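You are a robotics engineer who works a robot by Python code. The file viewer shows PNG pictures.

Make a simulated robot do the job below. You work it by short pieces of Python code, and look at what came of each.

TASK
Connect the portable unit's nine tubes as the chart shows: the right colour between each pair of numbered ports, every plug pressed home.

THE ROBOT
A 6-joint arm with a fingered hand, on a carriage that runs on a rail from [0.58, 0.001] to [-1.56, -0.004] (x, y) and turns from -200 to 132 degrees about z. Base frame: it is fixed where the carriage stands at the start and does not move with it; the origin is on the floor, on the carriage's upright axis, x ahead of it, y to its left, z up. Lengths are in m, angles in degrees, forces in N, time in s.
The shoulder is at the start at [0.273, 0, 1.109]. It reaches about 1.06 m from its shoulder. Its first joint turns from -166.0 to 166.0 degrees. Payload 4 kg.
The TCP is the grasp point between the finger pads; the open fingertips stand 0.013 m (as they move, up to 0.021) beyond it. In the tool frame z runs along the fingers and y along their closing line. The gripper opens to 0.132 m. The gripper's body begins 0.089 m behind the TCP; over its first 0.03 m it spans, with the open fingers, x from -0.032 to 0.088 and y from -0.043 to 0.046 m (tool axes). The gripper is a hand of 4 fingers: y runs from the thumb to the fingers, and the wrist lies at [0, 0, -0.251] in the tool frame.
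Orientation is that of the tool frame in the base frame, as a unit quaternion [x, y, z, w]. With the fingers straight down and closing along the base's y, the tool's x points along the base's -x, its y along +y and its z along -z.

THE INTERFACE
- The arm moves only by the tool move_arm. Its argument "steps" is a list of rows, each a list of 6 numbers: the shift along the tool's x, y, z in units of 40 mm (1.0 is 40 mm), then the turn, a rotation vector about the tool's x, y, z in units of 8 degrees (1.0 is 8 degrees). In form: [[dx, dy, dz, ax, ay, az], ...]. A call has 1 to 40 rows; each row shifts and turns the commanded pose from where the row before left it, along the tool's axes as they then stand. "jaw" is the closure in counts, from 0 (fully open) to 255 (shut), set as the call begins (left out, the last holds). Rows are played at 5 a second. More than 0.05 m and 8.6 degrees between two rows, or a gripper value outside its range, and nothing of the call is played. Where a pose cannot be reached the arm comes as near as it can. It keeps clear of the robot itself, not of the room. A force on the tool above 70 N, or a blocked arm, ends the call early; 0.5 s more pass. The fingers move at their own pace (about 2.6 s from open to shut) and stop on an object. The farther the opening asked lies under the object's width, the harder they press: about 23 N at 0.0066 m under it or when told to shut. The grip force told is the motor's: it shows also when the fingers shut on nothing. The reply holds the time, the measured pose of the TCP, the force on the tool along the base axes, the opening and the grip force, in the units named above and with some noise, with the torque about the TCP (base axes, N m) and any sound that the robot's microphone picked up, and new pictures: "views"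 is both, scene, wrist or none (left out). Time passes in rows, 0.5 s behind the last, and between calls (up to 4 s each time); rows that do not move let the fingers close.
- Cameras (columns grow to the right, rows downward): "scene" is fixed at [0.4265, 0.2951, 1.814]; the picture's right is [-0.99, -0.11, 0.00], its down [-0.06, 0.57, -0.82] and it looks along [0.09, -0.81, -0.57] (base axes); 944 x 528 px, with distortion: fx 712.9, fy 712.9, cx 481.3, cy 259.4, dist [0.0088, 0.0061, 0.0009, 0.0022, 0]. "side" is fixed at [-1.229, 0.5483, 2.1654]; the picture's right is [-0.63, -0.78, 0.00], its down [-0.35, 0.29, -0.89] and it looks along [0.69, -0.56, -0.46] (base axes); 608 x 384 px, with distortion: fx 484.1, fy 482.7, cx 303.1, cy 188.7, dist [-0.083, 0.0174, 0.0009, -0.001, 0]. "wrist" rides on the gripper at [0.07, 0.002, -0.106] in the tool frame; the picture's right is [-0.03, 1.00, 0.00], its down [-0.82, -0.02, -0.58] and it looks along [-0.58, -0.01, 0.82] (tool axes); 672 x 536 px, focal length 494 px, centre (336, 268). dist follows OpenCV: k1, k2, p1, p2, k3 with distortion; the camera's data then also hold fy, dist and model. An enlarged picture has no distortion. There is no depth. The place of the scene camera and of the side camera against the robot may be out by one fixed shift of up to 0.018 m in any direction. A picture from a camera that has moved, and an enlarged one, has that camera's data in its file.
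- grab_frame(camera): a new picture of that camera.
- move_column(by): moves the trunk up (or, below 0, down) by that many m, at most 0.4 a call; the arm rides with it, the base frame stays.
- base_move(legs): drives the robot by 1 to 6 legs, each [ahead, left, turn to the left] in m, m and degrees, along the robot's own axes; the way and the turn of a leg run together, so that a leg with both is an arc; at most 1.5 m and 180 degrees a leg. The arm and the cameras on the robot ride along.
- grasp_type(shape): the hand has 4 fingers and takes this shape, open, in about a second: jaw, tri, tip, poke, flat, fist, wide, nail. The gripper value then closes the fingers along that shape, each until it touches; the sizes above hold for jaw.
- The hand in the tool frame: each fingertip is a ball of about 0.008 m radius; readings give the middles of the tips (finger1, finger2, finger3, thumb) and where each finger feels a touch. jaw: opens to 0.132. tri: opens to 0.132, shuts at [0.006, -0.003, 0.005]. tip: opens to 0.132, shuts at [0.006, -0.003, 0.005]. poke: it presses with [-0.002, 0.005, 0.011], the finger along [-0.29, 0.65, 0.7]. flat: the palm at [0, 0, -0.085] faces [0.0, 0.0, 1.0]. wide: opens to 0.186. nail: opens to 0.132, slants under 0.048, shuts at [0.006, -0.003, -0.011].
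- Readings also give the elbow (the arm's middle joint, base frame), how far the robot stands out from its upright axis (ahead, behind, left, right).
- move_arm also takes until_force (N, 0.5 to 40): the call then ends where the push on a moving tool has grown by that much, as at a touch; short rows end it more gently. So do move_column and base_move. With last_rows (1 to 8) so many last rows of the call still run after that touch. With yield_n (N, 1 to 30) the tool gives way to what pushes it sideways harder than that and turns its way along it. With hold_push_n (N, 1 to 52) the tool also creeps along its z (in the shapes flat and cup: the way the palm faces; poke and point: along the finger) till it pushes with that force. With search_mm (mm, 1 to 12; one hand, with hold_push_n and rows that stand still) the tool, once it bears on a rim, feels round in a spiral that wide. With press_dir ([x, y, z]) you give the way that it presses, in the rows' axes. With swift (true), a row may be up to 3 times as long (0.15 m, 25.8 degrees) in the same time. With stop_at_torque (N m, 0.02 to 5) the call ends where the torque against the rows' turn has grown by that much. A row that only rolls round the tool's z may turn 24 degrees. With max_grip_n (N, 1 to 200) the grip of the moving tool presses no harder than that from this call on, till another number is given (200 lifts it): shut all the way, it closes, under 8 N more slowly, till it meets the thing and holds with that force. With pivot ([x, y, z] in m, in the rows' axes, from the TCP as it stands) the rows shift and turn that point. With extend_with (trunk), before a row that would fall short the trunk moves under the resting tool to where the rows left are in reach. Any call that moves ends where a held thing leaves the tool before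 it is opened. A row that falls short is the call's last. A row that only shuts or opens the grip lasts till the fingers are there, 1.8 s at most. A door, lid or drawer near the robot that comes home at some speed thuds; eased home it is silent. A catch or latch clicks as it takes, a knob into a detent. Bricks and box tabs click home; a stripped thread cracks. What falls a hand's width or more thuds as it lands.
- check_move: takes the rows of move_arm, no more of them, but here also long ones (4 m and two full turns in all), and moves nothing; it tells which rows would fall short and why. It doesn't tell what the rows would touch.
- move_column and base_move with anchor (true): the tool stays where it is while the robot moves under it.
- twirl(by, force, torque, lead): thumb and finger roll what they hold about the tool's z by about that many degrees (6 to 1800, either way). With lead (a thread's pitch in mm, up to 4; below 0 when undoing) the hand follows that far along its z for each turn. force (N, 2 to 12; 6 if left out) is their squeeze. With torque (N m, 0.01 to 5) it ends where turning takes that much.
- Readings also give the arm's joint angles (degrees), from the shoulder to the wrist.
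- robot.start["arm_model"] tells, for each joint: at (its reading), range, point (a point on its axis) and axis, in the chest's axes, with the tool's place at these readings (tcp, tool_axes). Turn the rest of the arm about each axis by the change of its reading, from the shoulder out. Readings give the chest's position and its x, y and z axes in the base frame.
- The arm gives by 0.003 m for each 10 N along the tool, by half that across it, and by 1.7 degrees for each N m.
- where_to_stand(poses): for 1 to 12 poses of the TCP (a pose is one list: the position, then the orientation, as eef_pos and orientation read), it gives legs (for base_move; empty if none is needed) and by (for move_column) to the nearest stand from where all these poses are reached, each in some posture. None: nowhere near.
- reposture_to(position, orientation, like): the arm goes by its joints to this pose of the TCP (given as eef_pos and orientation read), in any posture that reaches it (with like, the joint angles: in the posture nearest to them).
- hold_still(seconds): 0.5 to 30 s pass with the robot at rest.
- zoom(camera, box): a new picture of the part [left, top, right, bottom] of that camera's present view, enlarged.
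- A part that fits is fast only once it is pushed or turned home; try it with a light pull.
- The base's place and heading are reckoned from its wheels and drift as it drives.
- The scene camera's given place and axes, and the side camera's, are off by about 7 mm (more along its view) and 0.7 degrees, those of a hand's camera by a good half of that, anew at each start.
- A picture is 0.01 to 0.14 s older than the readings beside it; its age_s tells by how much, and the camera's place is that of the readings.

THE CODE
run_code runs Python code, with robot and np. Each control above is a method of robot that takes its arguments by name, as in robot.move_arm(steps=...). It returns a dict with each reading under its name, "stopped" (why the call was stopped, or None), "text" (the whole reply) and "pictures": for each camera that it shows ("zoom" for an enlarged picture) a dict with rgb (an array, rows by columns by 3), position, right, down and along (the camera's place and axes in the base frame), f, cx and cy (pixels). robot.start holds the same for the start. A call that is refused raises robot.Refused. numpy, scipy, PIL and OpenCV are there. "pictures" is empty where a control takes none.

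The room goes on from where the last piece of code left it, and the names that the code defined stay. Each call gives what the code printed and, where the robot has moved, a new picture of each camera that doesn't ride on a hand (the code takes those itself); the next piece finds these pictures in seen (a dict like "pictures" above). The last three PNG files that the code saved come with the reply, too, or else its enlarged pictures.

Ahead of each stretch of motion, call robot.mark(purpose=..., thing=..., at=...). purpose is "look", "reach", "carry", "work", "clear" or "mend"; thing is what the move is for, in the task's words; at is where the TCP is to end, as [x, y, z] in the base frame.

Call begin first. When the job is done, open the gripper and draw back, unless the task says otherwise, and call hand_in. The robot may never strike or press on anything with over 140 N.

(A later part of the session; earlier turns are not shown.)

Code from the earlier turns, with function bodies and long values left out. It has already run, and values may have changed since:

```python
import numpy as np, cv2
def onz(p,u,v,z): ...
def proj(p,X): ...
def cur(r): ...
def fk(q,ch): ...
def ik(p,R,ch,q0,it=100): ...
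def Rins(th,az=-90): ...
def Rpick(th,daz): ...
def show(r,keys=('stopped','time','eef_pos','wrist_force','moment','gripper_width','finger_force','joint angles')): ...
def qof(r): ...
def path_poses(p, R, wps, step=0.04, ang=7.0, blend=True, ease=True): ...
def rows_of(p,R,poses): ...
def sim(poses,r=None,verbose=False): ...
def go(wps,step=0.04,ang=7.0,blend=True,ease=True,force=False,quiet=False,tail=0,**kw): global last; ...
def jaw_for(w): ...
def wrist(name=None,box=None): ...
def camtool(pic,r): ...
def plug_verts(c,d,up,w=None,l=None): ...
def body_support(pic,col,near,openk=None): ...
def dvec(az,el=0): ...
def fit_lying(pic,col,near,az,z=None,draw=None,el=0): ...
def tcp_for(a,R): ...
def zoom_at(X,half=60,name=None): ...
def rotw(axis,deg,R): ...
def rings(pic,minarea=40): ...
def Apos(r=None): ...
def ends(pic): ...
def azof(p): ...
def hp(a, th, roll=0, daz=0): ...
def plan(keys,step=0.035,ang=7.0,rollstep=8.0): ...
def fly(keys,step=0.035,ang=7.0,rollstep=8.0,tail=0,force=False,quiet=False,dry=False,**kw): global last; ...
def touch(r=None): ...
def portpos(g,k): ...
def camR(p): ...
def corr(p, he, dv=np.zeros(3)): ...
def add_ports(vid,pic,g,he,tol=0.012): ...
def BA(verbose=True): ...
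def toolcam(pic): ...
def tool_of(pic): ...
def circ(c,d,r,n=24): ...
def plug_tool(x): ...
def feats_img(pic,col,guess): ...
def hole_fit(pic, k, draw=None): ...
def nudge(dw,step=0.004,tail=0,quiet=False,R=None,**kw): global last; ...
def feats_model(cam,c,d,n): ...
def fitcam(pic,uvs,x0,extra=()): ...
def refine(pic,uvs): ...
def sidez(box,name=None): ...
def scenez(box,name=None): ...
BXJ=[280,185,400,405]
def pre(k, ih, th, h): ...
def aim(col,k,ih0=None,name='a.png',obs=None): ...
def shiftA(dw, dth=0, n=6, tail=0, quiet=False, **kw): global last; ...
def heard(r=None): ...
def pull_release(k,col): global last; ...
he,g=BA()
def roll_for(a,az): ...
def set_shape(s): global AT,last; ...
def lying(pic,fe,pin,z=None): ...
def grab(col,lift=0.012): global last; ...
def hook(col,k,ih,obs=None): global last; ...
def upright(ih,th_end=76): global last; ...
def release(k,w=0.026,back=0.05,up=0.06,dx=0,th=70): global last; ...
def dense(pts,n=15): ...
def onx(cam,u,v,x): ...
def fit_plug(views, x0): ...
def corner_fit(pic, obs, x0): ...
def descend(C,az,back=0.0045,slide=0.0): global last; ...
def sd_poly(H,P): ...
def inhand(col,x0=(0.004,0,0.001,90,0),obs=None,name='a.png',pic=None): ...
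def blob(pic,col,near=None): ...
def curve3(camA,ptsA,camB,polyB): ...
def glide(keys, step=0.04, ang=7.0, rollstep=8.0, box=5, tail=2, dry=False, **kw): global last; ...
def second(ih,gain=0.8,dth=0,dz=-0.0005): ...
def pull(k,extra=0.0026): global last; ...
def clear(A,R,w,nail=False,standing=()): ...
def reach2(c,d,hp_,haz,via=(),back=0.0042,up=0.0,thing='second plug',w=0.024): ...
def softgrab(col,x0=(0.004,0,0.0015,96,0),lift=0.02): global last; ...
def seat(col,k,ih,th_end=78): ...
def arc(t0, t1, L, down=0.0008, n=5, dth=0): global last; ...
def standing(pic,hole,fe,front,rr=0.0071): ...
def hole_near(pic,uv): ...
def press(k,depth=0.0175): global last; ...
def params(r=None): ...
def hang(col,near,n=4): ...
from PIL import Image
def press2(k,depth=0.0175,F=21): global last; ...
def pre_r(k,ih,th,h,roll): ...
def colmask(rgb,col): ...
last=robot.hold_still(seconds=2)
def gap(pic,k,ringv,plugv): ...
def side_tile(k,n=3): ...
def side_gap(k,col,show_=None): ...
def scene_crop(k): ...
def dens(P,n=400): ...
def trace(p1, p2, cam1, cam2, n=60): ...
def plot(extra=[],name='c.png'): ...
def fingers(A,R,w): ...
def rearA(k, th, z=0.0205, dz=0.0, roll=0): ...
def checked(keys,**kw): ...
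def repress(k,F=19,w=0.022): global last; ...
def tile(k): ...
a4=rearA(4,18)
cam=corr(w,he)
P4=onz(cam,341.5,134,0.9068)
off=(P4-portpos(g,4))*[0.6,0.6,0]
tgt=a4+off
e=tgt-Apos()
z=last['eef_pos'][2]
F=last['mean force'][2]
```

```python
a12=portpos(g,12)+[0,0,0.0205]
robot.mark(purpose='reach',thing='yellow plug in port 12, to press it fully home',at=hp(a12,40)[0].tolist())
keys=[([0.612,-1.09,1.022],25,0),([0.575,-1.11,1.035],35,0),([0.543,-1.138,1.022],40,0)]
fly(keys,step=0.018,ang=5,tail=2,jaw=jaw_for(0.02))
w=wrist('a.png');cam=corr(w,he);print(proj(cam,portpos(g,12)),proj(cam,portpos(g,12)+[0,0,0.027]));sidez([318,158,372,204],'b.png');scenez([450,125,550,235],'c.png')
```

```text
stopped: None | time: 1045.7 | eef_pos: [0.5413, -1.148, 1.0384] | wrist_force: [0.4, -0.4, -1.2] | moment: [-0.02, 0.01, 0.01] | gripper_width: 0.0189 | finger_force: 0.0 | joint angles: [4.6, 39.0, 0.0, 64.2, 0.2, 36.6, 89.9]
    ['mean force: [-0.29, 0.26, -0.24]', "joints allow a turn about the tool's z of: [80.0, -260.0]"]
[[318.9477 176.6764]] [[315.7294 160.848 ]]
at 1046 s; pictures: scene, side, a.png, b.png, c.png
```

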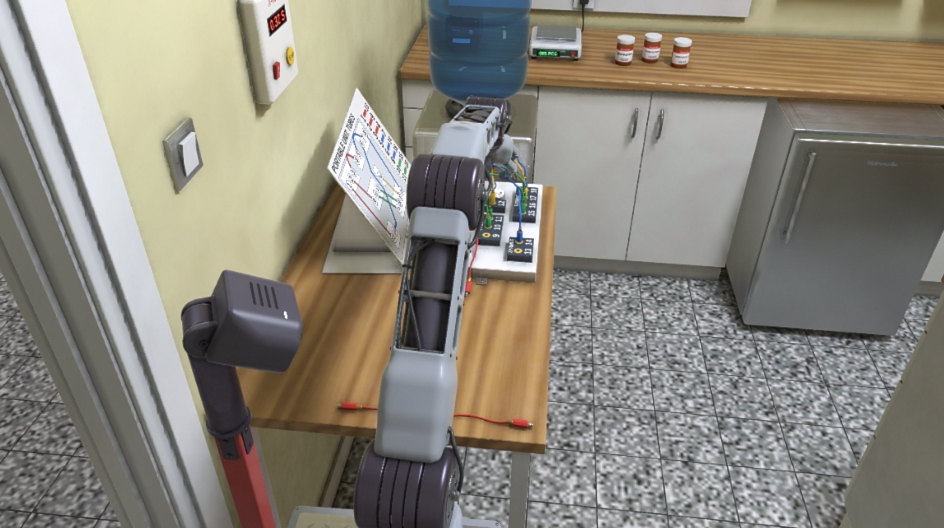

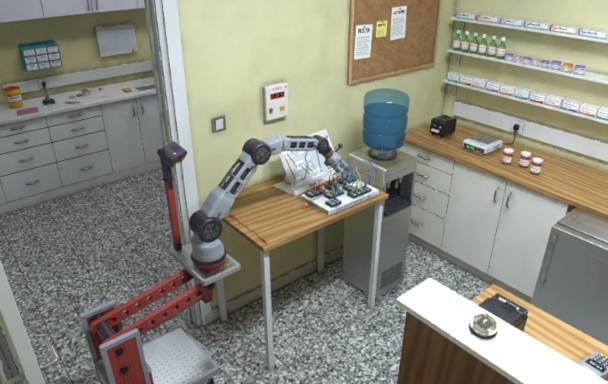

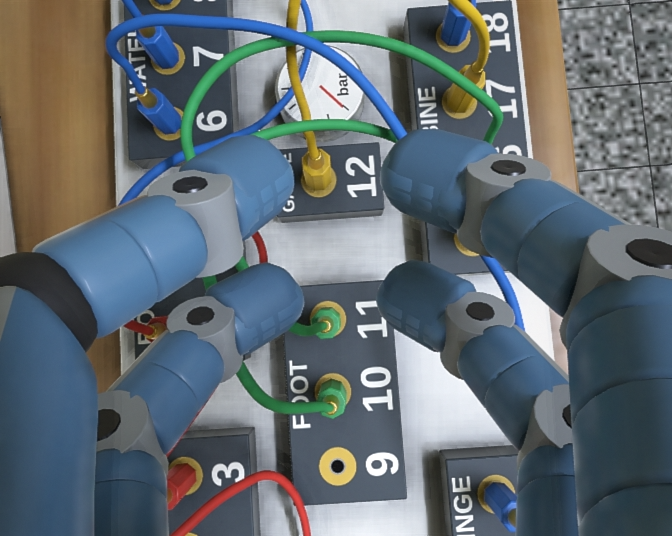

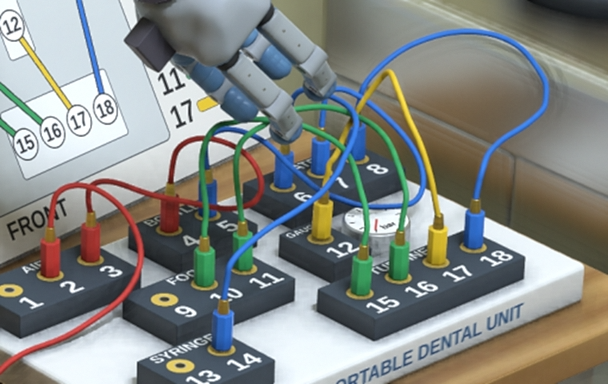

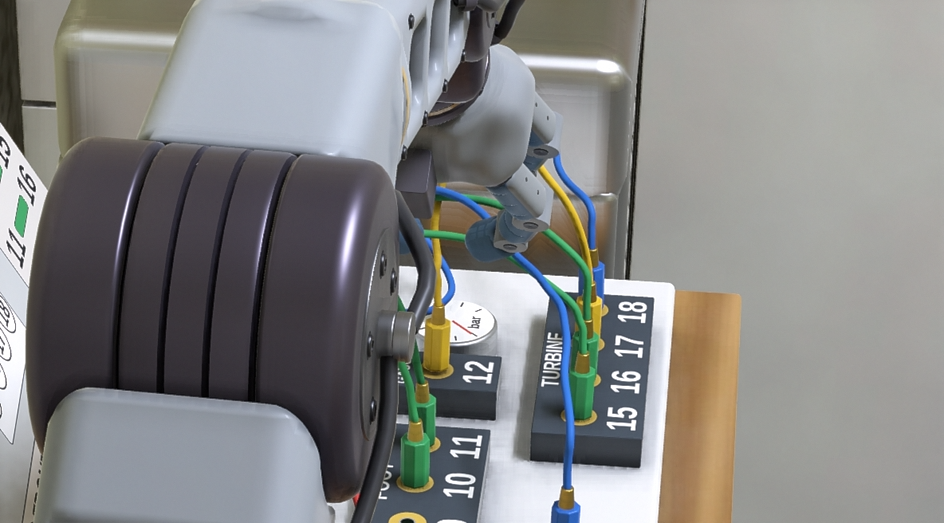

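```python
def creep(pts,F=3,step=0.008,tail=1):
    global last
    p,R=cur(last);a=Apos();rows=[]
    for q in pts:
        dw=np.array(q)-a;n=max(1,int(np.ceil(np.linalg.norm(dw)/step)));rows+=[[float(v) for v in R.T@dw/n/0.04]+[0,0,0]]*n;a=np.array(q)
    last=robot.move_arm(steps=rows+[[0]*6]*tail,until_force=F);show(last);print(Apos())
creep([[0.541,-1.146,0.975],[0.543,-1.158,0.955],[0.5485,-1.186,0.94]])
w=wrist('a.png');cam=corr(w,he);print(proj(cam,portpos(g,12)),proj(cam,portpos(g,12)+[0,0,0.027]));sidez([318,158,372,204],'b.png');wz=wrist('c.png',[270,130,410,330])
```

```text
stopped: stopped in row 16: the force on the tool changed by as much as was asked; the commanded pose now lies on the row's line, as far along as the tool got | time: 1050.7 | eef_pos: [0.5481, -1.1935, 0.9558] | wrist_force: [-0.9, 1.3, 0.6] | moment: [0.02, 0.02, -0.03] | gripper_width: 0.02 | finger_force: 0.1 | joint angles: [3.8, 49.2, 0.0, 57.5, -0.7, 33.0, 91.2]
    ["joints allow a turn about the tool's z of: [80.0, -260.0]", "stopped in row 16: the force on the tool changed by as much as was asked; the commanded pose now lies on the row's line, as far along as the tool got"]
[ 0.5487 -1.1831  0.9402]
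[[329.9326 245.1586]] [[326.8792 232.6913]]
at 1051 s; pictures: scene, side, a.png, b.png, c.png
```

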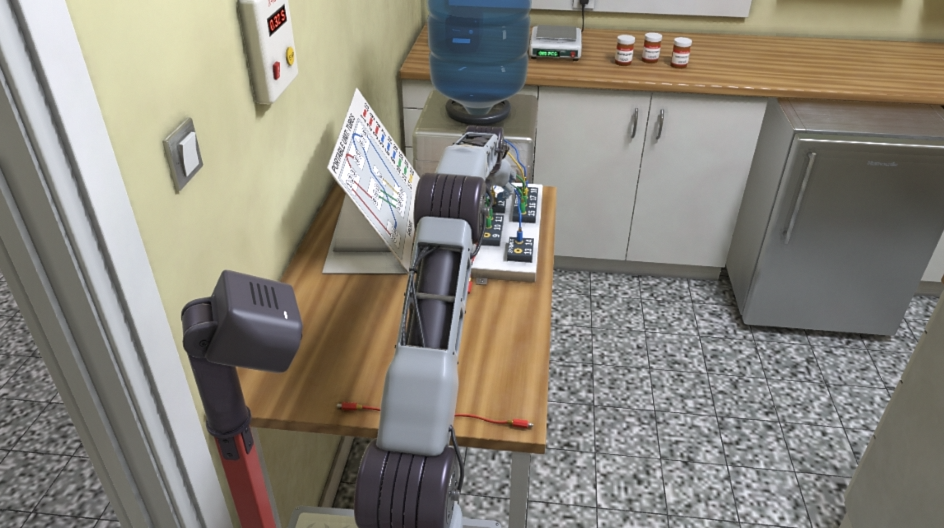

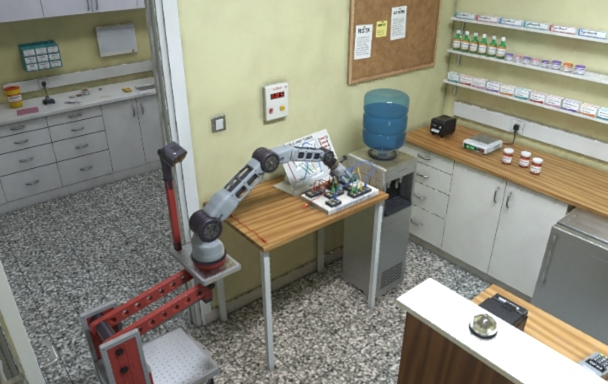

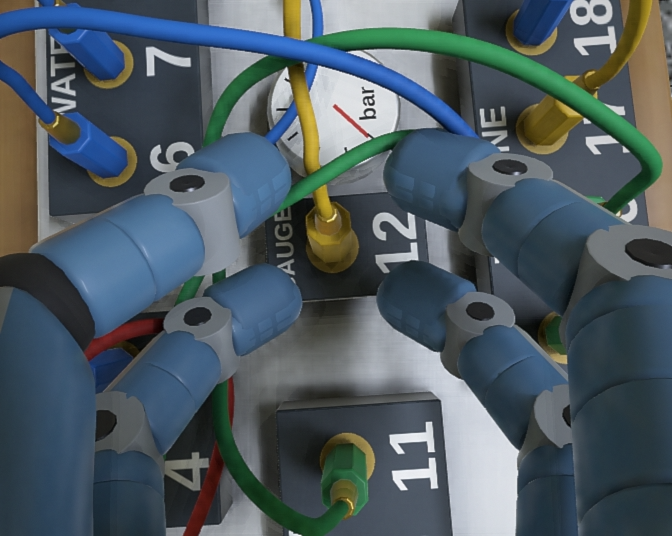

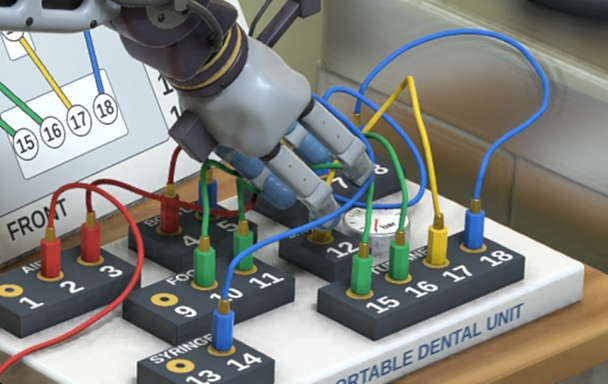

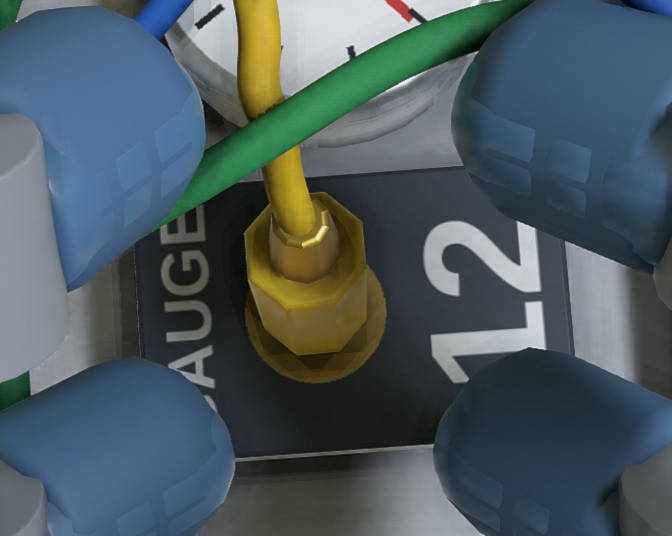

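```python
tgt=a12+[-0.0005,0,0.0005]
creep([tgt],F=6,step=0.005,tail=2)
w=wrist('a.png');sidez([318,158,372,204],'b.png');wz=wrist('c.png',BXJ)
```

```text
stopped: None | time: 1052.6 | eef_pos: [0.5476, -1.211, 0.9458] | wrist_force: [-3.9, 7.3, 2.4] | moment: [-0.03, -0.04, -0.17] | gripper_width: 0.0198 | finger_force: 0.0 | joint angles: [3.7, 52.9, 0.0, 52.1, -1.1, 34.7, 91.9]
    ['mean force: [-2.81, 6.55, 1.79]', "joints allow a turn about the tool's z of: [80.0, -260.0]"]
[ 0.5482 -1.2007  0.9302]
at 1053 s; pictures: scene, side, a.png, b.png, c.png
```

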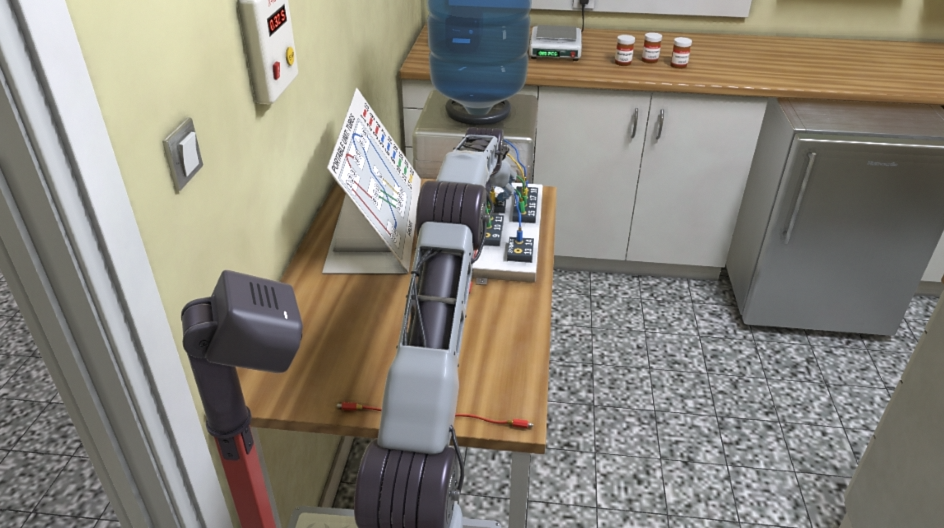

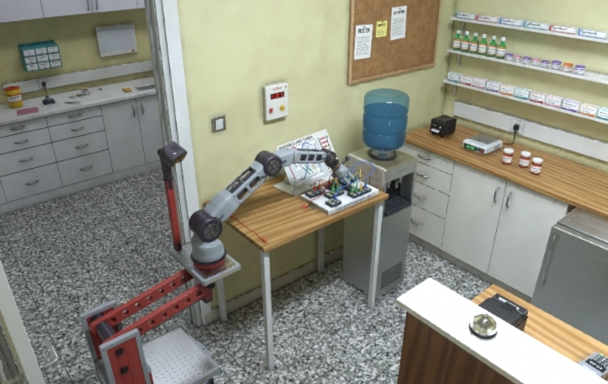

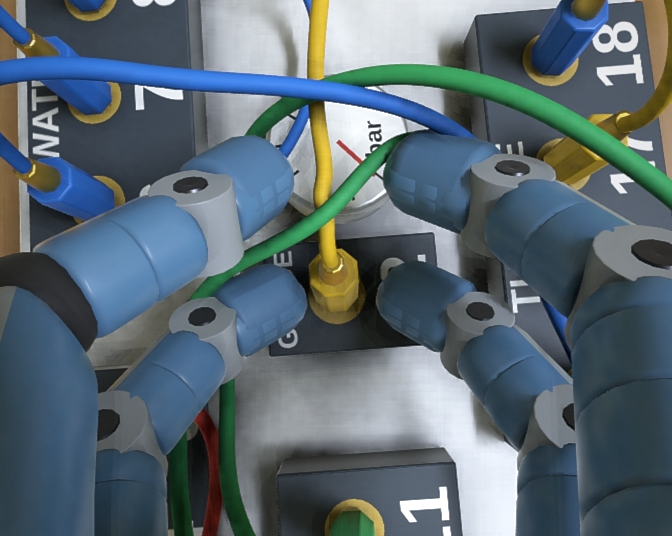

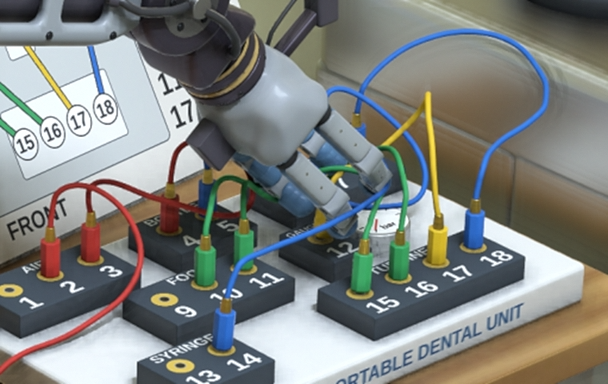

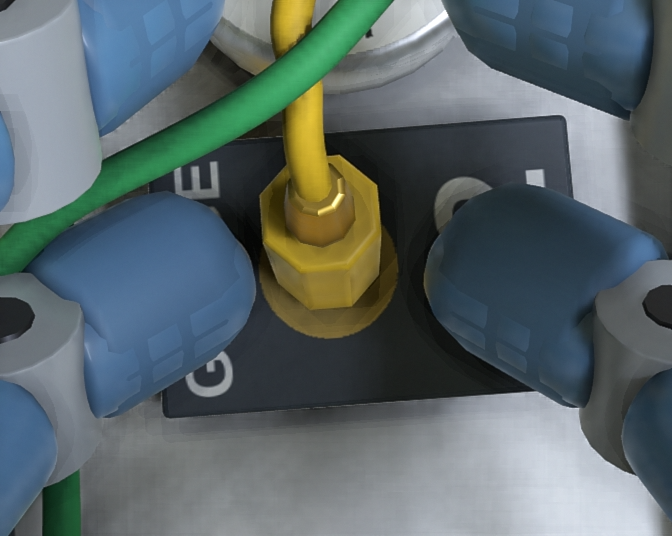

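```python
cz=corr(wz,he);P=onz(cz,329,268,0.9068);Tp=onz(cz,320,207,0.9068+0.0277);print(P,Tp,Apos())
tg=(P*0.25+Tp*0.75);tg[2]=0.9278;e=tg-Apos();print(e)
shiftA(e*[0.9,0.7,0.9],dth=8,n=4,tail=2)
w=wrist('a.png');sidez([318,158,372,204],'b.png');wz=wrist('c.png',BXJ);print(Apos())
```

```text
[ 0.5504 -1.2015  0.9068] [ 0.5504 -1.2073  0.9345] [ 0.5482 -1.2007  0.9302]
[ 0.0022 -0.0052 -0.0024]
stopped: None | time: 1054.3 | eef_pos: [0.5503, -1.2126, 0.9439] | wrist_force: [-4.4, 5.8, 1.8] | moment: [-0.05, -0.06, -0.14] | gripper_width: 0.0193 | finger_force: 0.0 | joint angles: [3.5, 49.5, 0.0, 62.8, -2.8, 19.3, 93.9]
    ['mean force: [-3.93, 6.78, 1.9]', "joints allow a turn about the tool's z of: [80.0, -260.0]"]
[ 0.5509 -1.2046  0.927 ]
at 1054 s; pictures: scene, side, a.png, b.png, c.png
```

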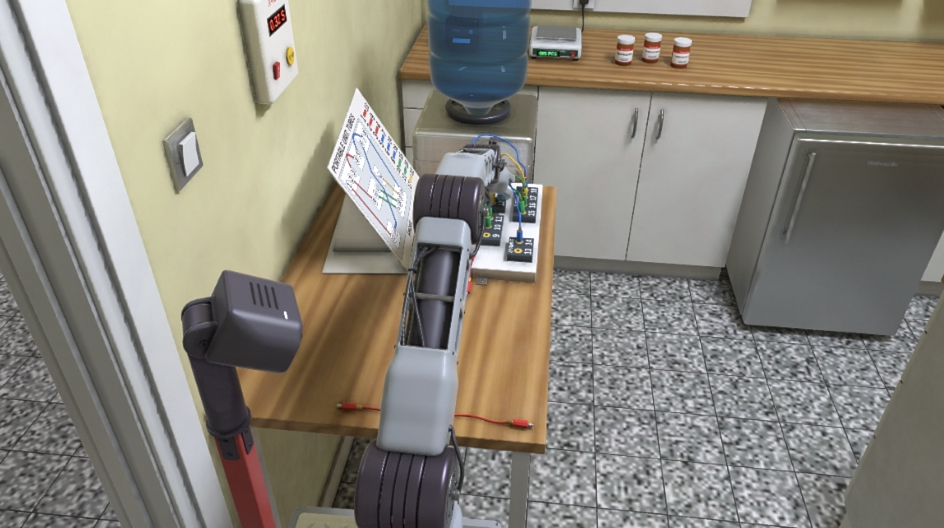

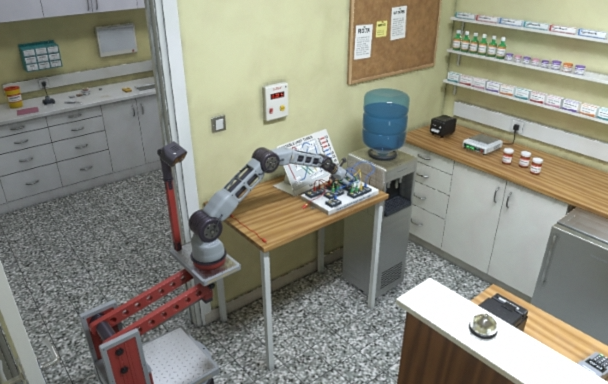

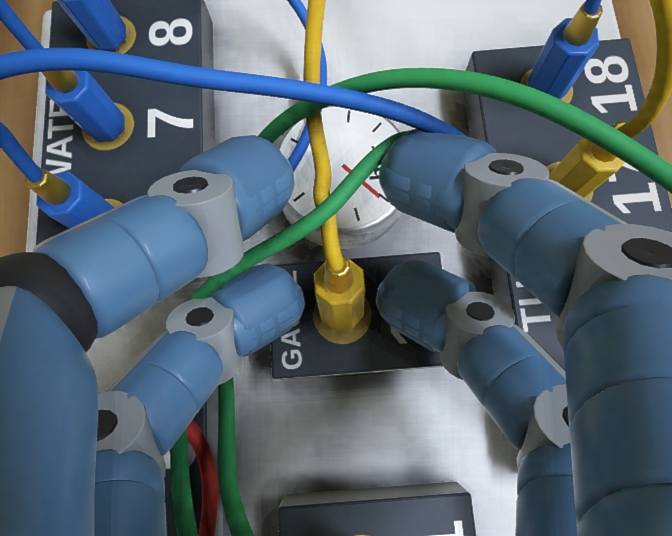

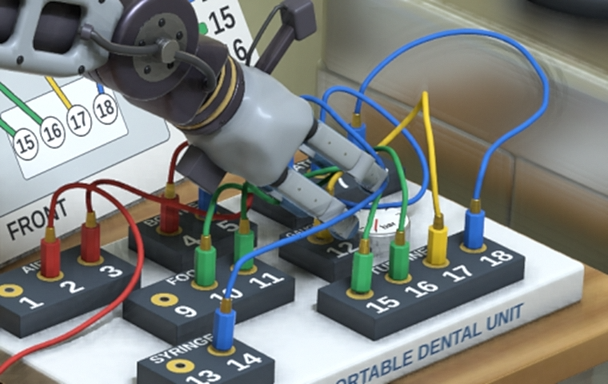

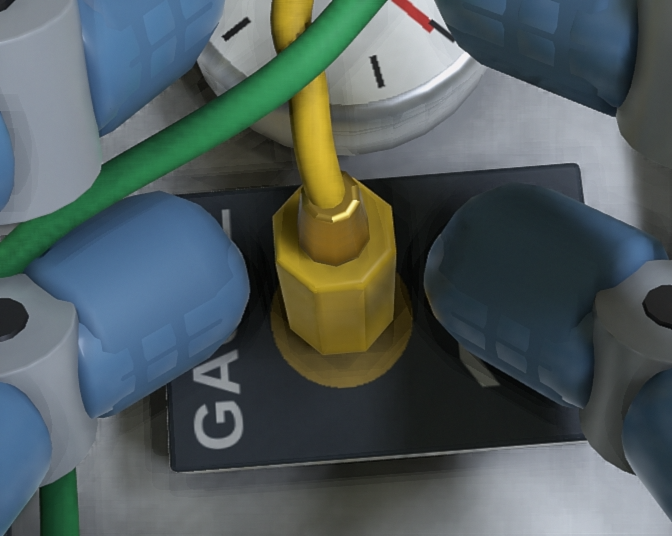

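```python
last=robot.move_arm(steps=[[0]*6]*3,jaw=255,max_grip_n=6);show(last)
F=np.array(last['mean force'])
if np.hypot(F[0],F[1])<13:
    last=robot.move_arm(steps=[[0]*6]*2,jaw=255,max_grip_n=15);show(last)
w=wrist('a.png');sidez([335,175,365,198],'b.png');wz=wrist('c.png',BXJ);print(last['fingertips'])
```

```text
stopped: None | time: 1056.1 | eef_pos: [0.5499, -1.2127, 0.9431] | wrist_force: [-1.6, 4.7, 0.5] | moment: [-0.05, -0.05, -0.09] | gripper_width: 0.0035 | finger_force: 5.9 | joint angles: [3.5, 49.7, 0.0, 62.6, -2.8, 19.3, 93.8]
    ['mean force: [-2.42, 5.21, 1.62]', 'touch: [-, [-0.0187, 0.0088, 0.0046], [-0.0178, -0.0044, 0.005], -]', "joints allow a turn about the tool's z of: [80.0, -260.0]"]
stopped: None | time: 1056.6 | eef_pos: [0.5498, -1.2127, 0.943] | wrist_force: [-3.2, 4.3, 0.7] | moment: [-0.03, -0.02, -0.11] | gripper_width: 0.0026 | finger_force: 15.2 | joint angles: [3.5, 49.7, 0.0, 62.6, -2.7, 19.3, 93.8]
    ['mean force: [-2.23, 4.49, 1.01]', 'touch: [-, [-0.0189, 0.0088, 0.0047], [-0.0181, -0.0034, 0.006], -]', "joints allow a turn about the tool's z of: [80.0, -260.0]"]
[[0.018, 0.0174, 0.0035], [-0.0181, 0.0143, 0.0048], [-0.0175, -0.0089, 0.0041], [0.0183, 0.0002, 0.0033]]
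at 1057 s; pictures: scene, side, a.png, b.png, c.png
```

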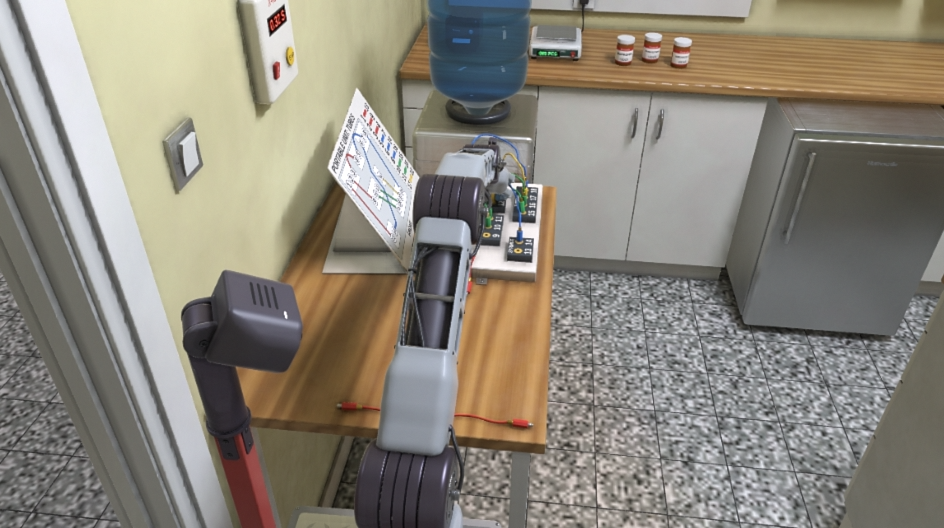

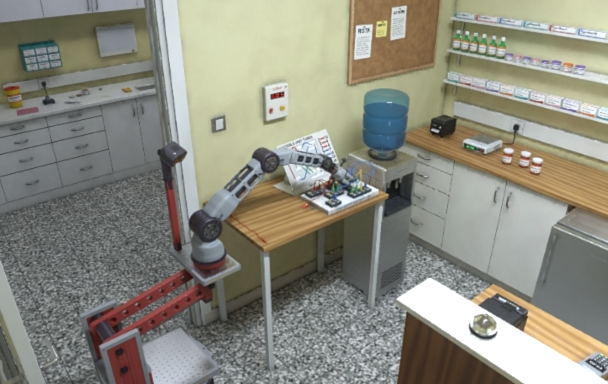

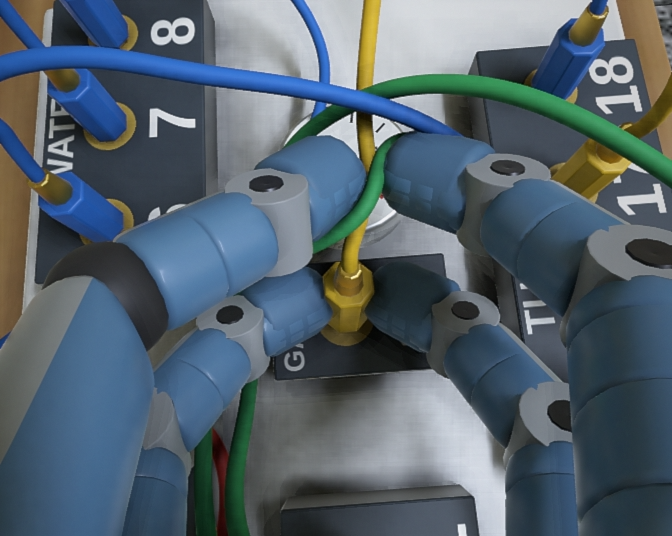

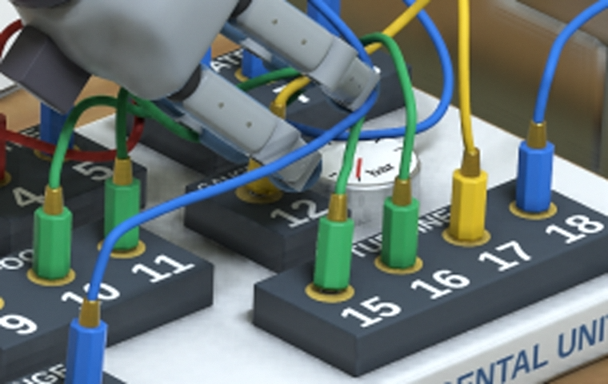

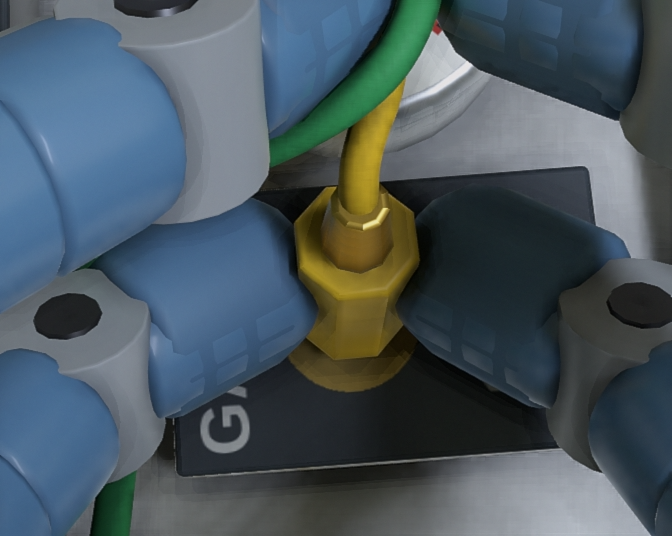

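```python
robot.mark(purpose='work',thing='yellow plug in port 12, pressed fully home',at=(np.array(last['eef_pos'])-[0,0,0.003]).tolist())
z=last['eef_pos'][2];z0=wrist(None,[300,250,400,370])
nudge([0.0016,0,-0.016],step=0.0015,tail=2,until_force=19);print('went',round(z-last['eef_pos'][2],4),heard())
z1=wrist(None,[300,250,400,370]);Image.fromarray(np.concatenate([q['rgb'][:,130:540] for q in(z0,z1)],1)).save('a.png')
Image.fromarray(np.concatenate([tile(12),tile(15),tile(10),tile(11)],1)).save('c.png')
```

```text
stopped: stopped in row 12: the force on the tool changed by as much as was asked; the commanded pose now lies on the row's line, as far along as the tool got | time: 1059.6 | eef_pos: [0.5516, -1.2117, 0.9413] | wrist_force: [-1.3, 5.9, 3.6] | moment: [0.01, -0.07, -0.1] | gripper_width: 0.0025 | finger_force: 14.9 | joint angles: [3.4, 49.5, 0.0, 63.4, -3.6, 18.2, 94.7]
    ['touch: [-, [-0.0179, 0.0091, 0.0046], [-0.0188, -0.0032, 0.0049], -]', "joints allow a turn about the tool's z of: [80.0, -260.0]", "stopped in row 12: the force on the tool changed by as much as was asked; the commanded pose now lies on the row's line, as far along as the tool got"]
went 0.0017 []
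at 1060 s; pictures: scene, side, a.png, c.png
```

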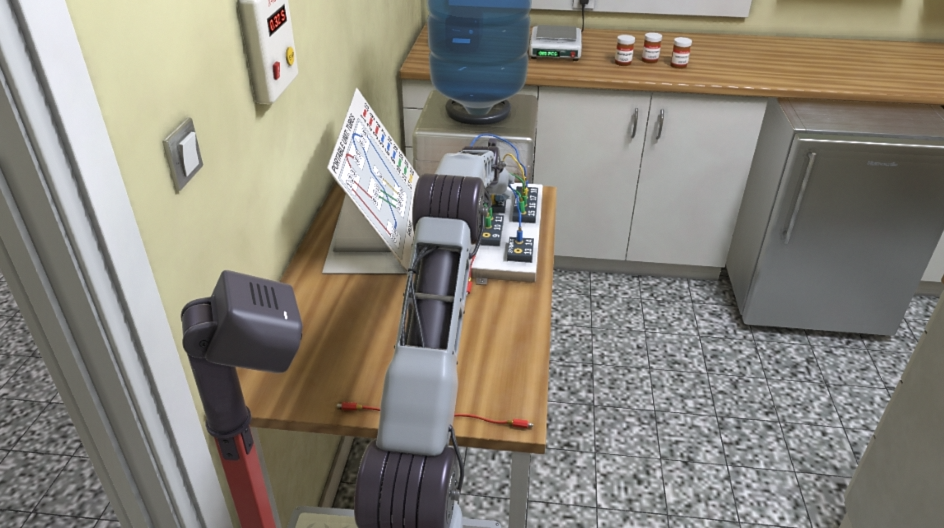

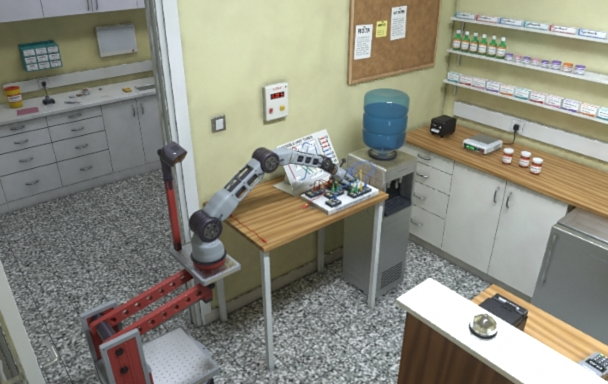

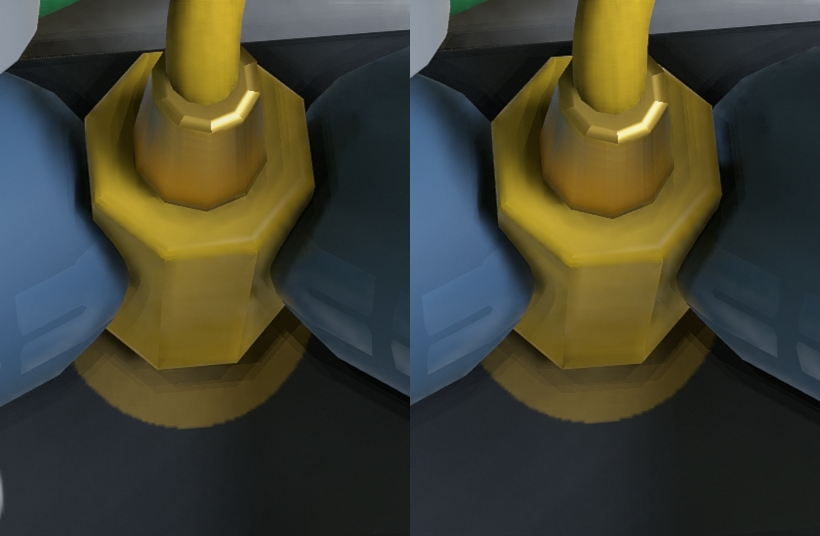

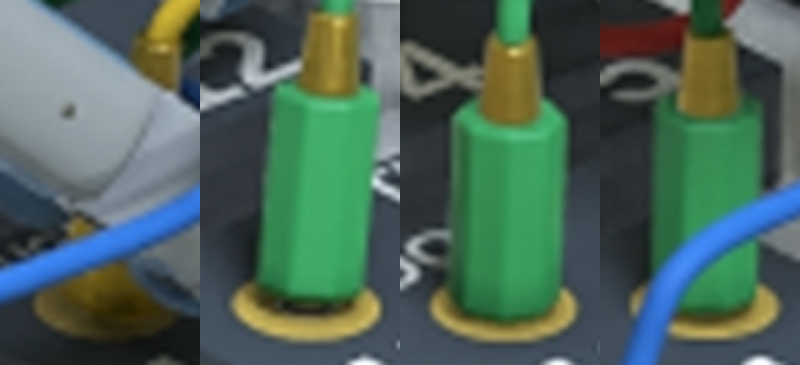

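```python
Image.fromarray(np.concatenate([np.concatenate([tile(q) for q in (12,15,16,17)],1),np.concatenate([tile(q) for q in (11,14,6,10)],1)],0)).save('a.png')
for k_ in (12,10,17):
    s,col_,v0,v1,mm,crop=side_gap(k_,'r');print(k_,[(round((v0-v)/mm,1),col_[v].astype(int).tolist()) for v in range(int(v0-1*mm),int(v0+6*mm),2)])
Image.fromarray(np.concatenate([scene_crop(q) for q in (12,15,14,11)],1)).save('b.png')
```

```text
12 [(np.float64(1.2), [77, 64, 13]), (np.float64(0.3), [66, 55, 9]), (np.float64(-0.5), [58, 47, 7]), (np.float64(-1.4), [50, 41, 8]), (np.float64(-2.3), [49, 41, 15]), (np.float64(-3.1), [46, 40, 16]), (np.float64(-4.0), [50, 45, 22]), (np.float64(-4.8), [37, 35, 21])]
10 [(np.float64(1.1), [46, 128, 74]), (np.float64(0.2), [44, 123, 71]), (np.float64(-0.6), [43, 116, 68]), (np.float64(-1.5), [36, 95, 49]), (np.float64(-2.3), [60, 83, 35]), (np.float64(-3.1), [120, 112, 52]), (np.float64(-4.0), [163, 147, 78]), (np.float64(-4.8), [141, 134, 89])]
17 [(np.float64(1.4), [171, 147, 34]), (np.float64(0.6), [162, 139, 31]), (np.float64(-0.3), [155, 133, 29]), (np.float64(-1.2), [150, 128, 31]), (np.float64(-2.0), [123, 101, 18]), (np.float64(-2.9), [118, 98, 31]), (np.float64(-3.7), [156, 138, 70]), (np.float64(-4.6), [140, 130, 84]), (np.float64(-5.4), [82, 86, 78])]
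at 1060 s; pictures: a.png, b.png
```

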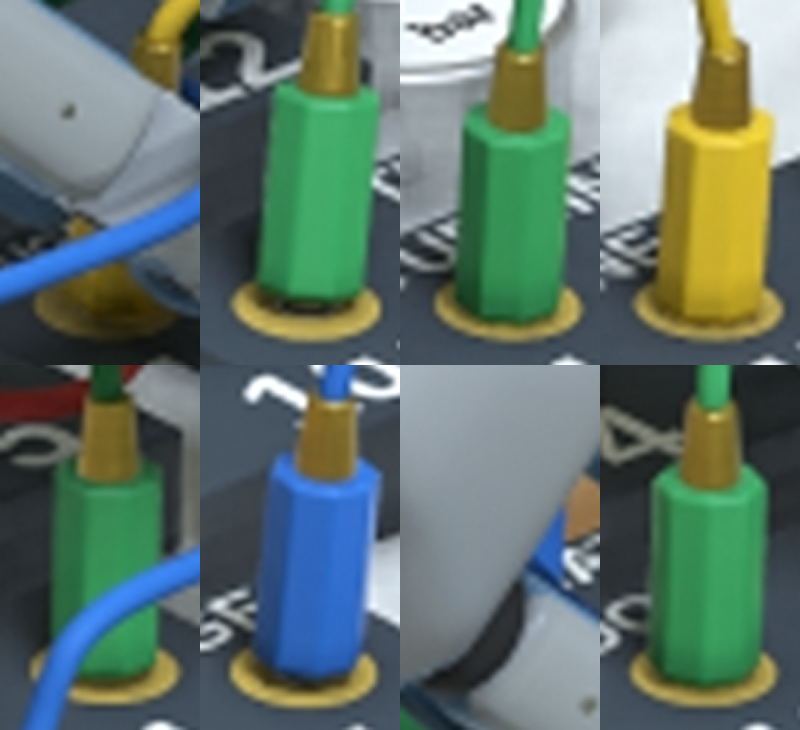

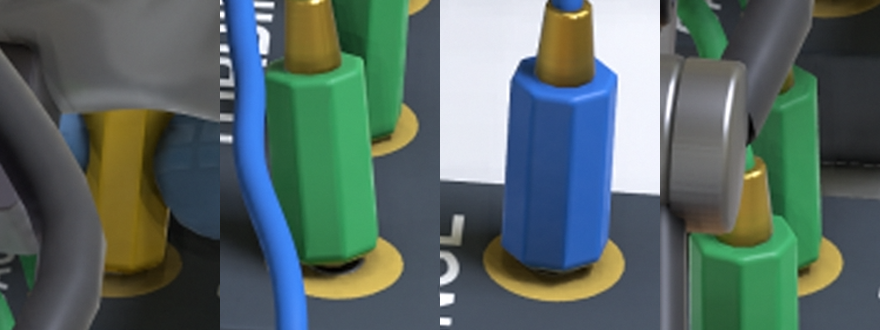

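```python
z=last['eef_pos'][2]
nudge([0.0006,0,-0.019],step=0.003,tail=2,until_force=22);print('went',round(z-last['eef_pos'][2],4),heard())
t12=scene_crop(12);z1=wrist('b.png',[300,250,400,370])
if not last['stopped']: nudge([0,0,last['mean force'][2]/1400-0.002],step=0.008,quiet=True)
robot.mark(purpose='clear',thing='yellow plug in port 12',at=hp([0.542,-1.13,1.03],44)[0].tolist())
last=robot.move_arm(steps=[[0]*6]*2,jaw=jaw_for(0.022),max_grip_n=200);show(last)
creep([[0.549,-1.183,0.938],[0.544,-1.158,0.957]],F=40,step=0.008,tail=1)
wrist('a.png');Image.fromarray(np.concatenate([t12,scene_crop(12),scene_crop(15),scene_crop(14)],1)).save('c.png')
```

```text
stopped: None | time: 1061.5 | eef_pos: [0.5505, -1.2123, 0.9347] | wrist_force: [-1.2, 7.5, 23.5] | moment: [0.16, 0.02, -0.11] | gripper_width: 0.0029 | finger_force: 15.4 | joint angles: [3.4, 49.8, 0.0, 64.4, -4.3, 16.5, 95.4]
    ['mean force: [-1.57, 7.14, 22.93]', 'touch: [-, [-0.0177, 0.01, 0.0044], [-0.0184, -0.0042, 0.004], -]', "joints allow a turn about the tool's z of: [80.0, -270.0]"]
went 0.0066 []
stopped: None | time: 1064.8 | eef_pos: [0.5492, -1.2119, 0.9384] | wrist_force: [-1.5, 0.7, 2.3] | moment: [-0.01, -0.01, -0.03] | gripper_width: 0.0232 | finger_force: 0.1 | joint angles: [3.5, 49.4, 0.0, 64.2, -3.4, 17.5, 94.4]
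    ['mean force: [-1.22, 1.78, 0.91]', "joints allow a turn about the tool's z of: [80.0, -260.0]"]
stopped: None | time: 1067.8 | eef_pos: [0.5451, -1.1678, 0.97] | wrist_force: [1.0, -1.1, -0.5] | moment: [0.0, 0.02, -0.07] | gripper_width: 0.0231 | finger_force: 0.0 | joint angles: [4.0, 41.4, 0.0, 74.4, -2.4, 15.4, 93.2]
    ["joints allow a turn about the tool's z of: [80.0, -260.0]"]
[ 0.5456 -1.1599  0.953 ]
at 1068 s; pictures: scene, side, b.png, a.png, c.png
```

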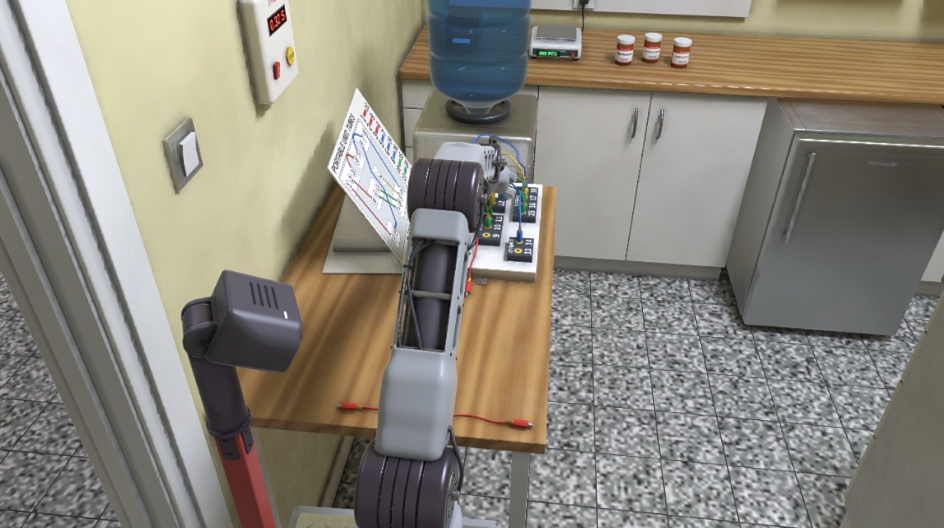

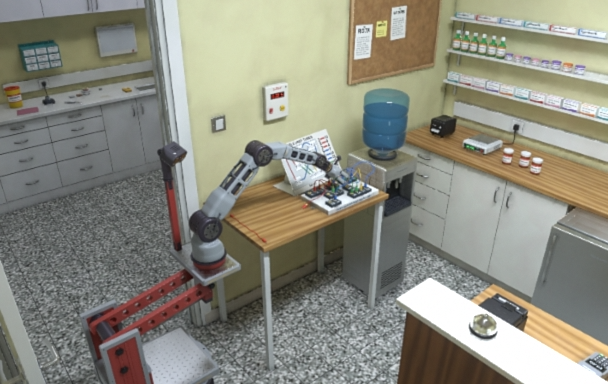

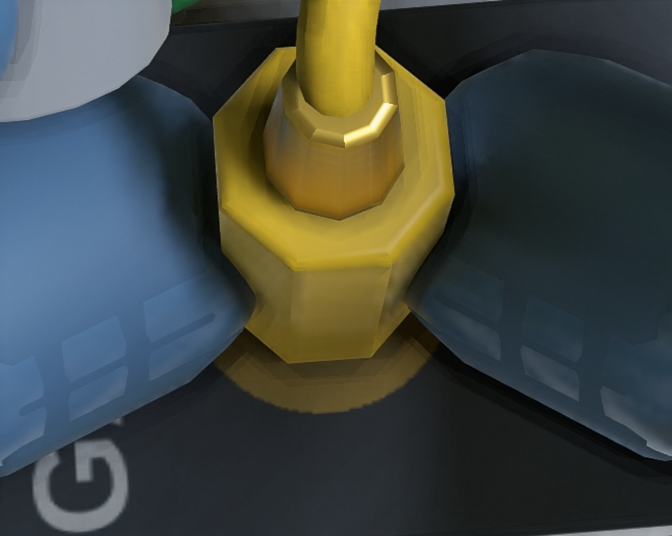

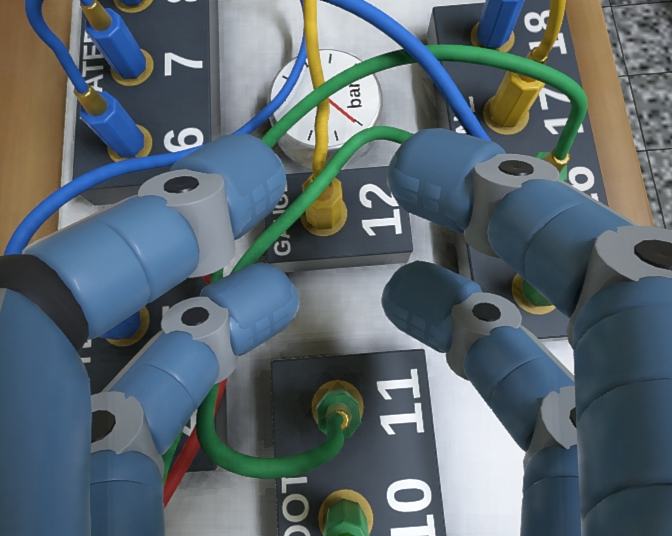

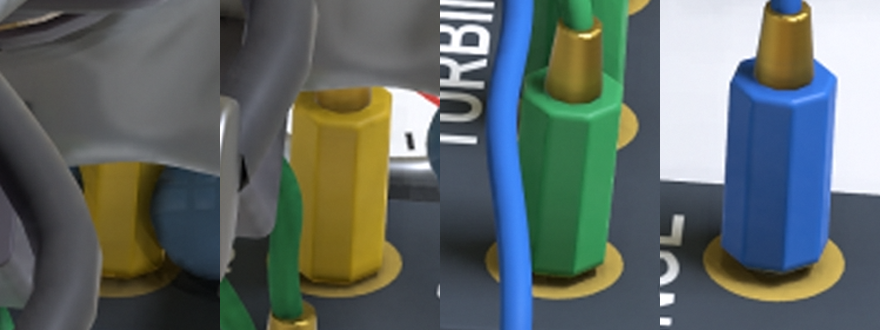

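```python
Image.fromarray(np.concatenate([np.concatenate([tile(q) for q in (12,15,16,17)],1),np.concatenate([tile(q) for q in (11,14,6,10)],1)],0)).save('a.png')
sidez([318,158,372,204],'b.png')
Image.fromarray(np.concatenate([scene_crop(q) for q in (10,11,16,17)],1)).save('c.png')
```

```text
at 1068 s; pictures: a.png, b.png, c.png
```

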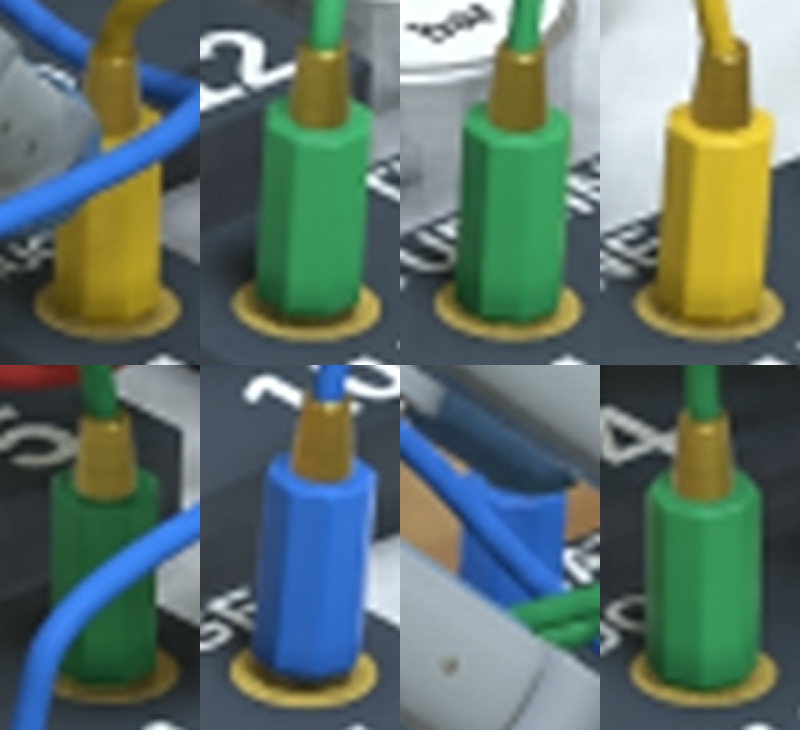

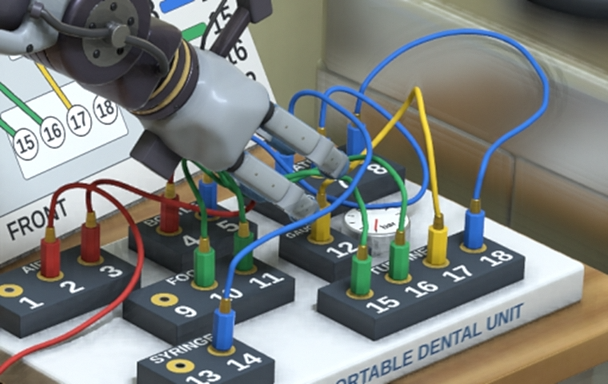

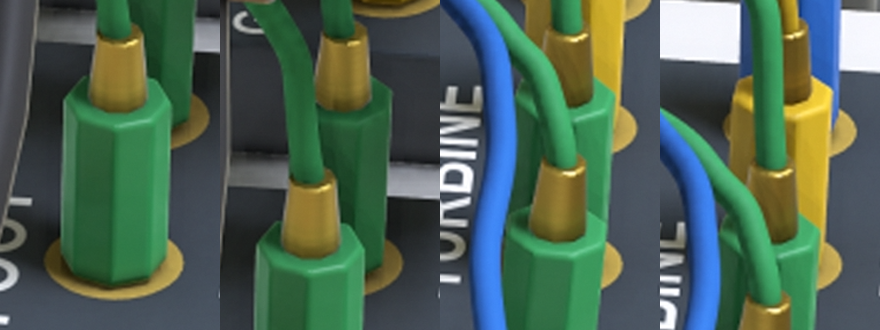

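```python
R=cur(last)[1];a=Apos()
creep([a-R[:,2]*0.03+[-0.004,0,0.004],a-R[:,2]*0.085+[-0.006,0,0.016]],F=3,step=0.008,tail=1)
wrist('a.png');sidez([305,150,372,204],'b.png')
```

```text
stopped: None | time: 1072.2 | eef_pos: [0.5435, -1.1023, 1.0423] | wrist_force: [0.8, -0.2, -0.7] | moment: [-0.02, -0.04, 0.0] | gripper_width: 0.0235 | finger_force: 0.0 | joint angles: [4.5, 29.1, 0.0, 84.8, -0.7, 17.3, 91.2]
    ["joints allow a turn about the tool's z of: [80.0, -260.0]"]
[ 0.544  -1.0944  1.0253]
at 1072 s; pictures: scene, side, a.png, b.png
```

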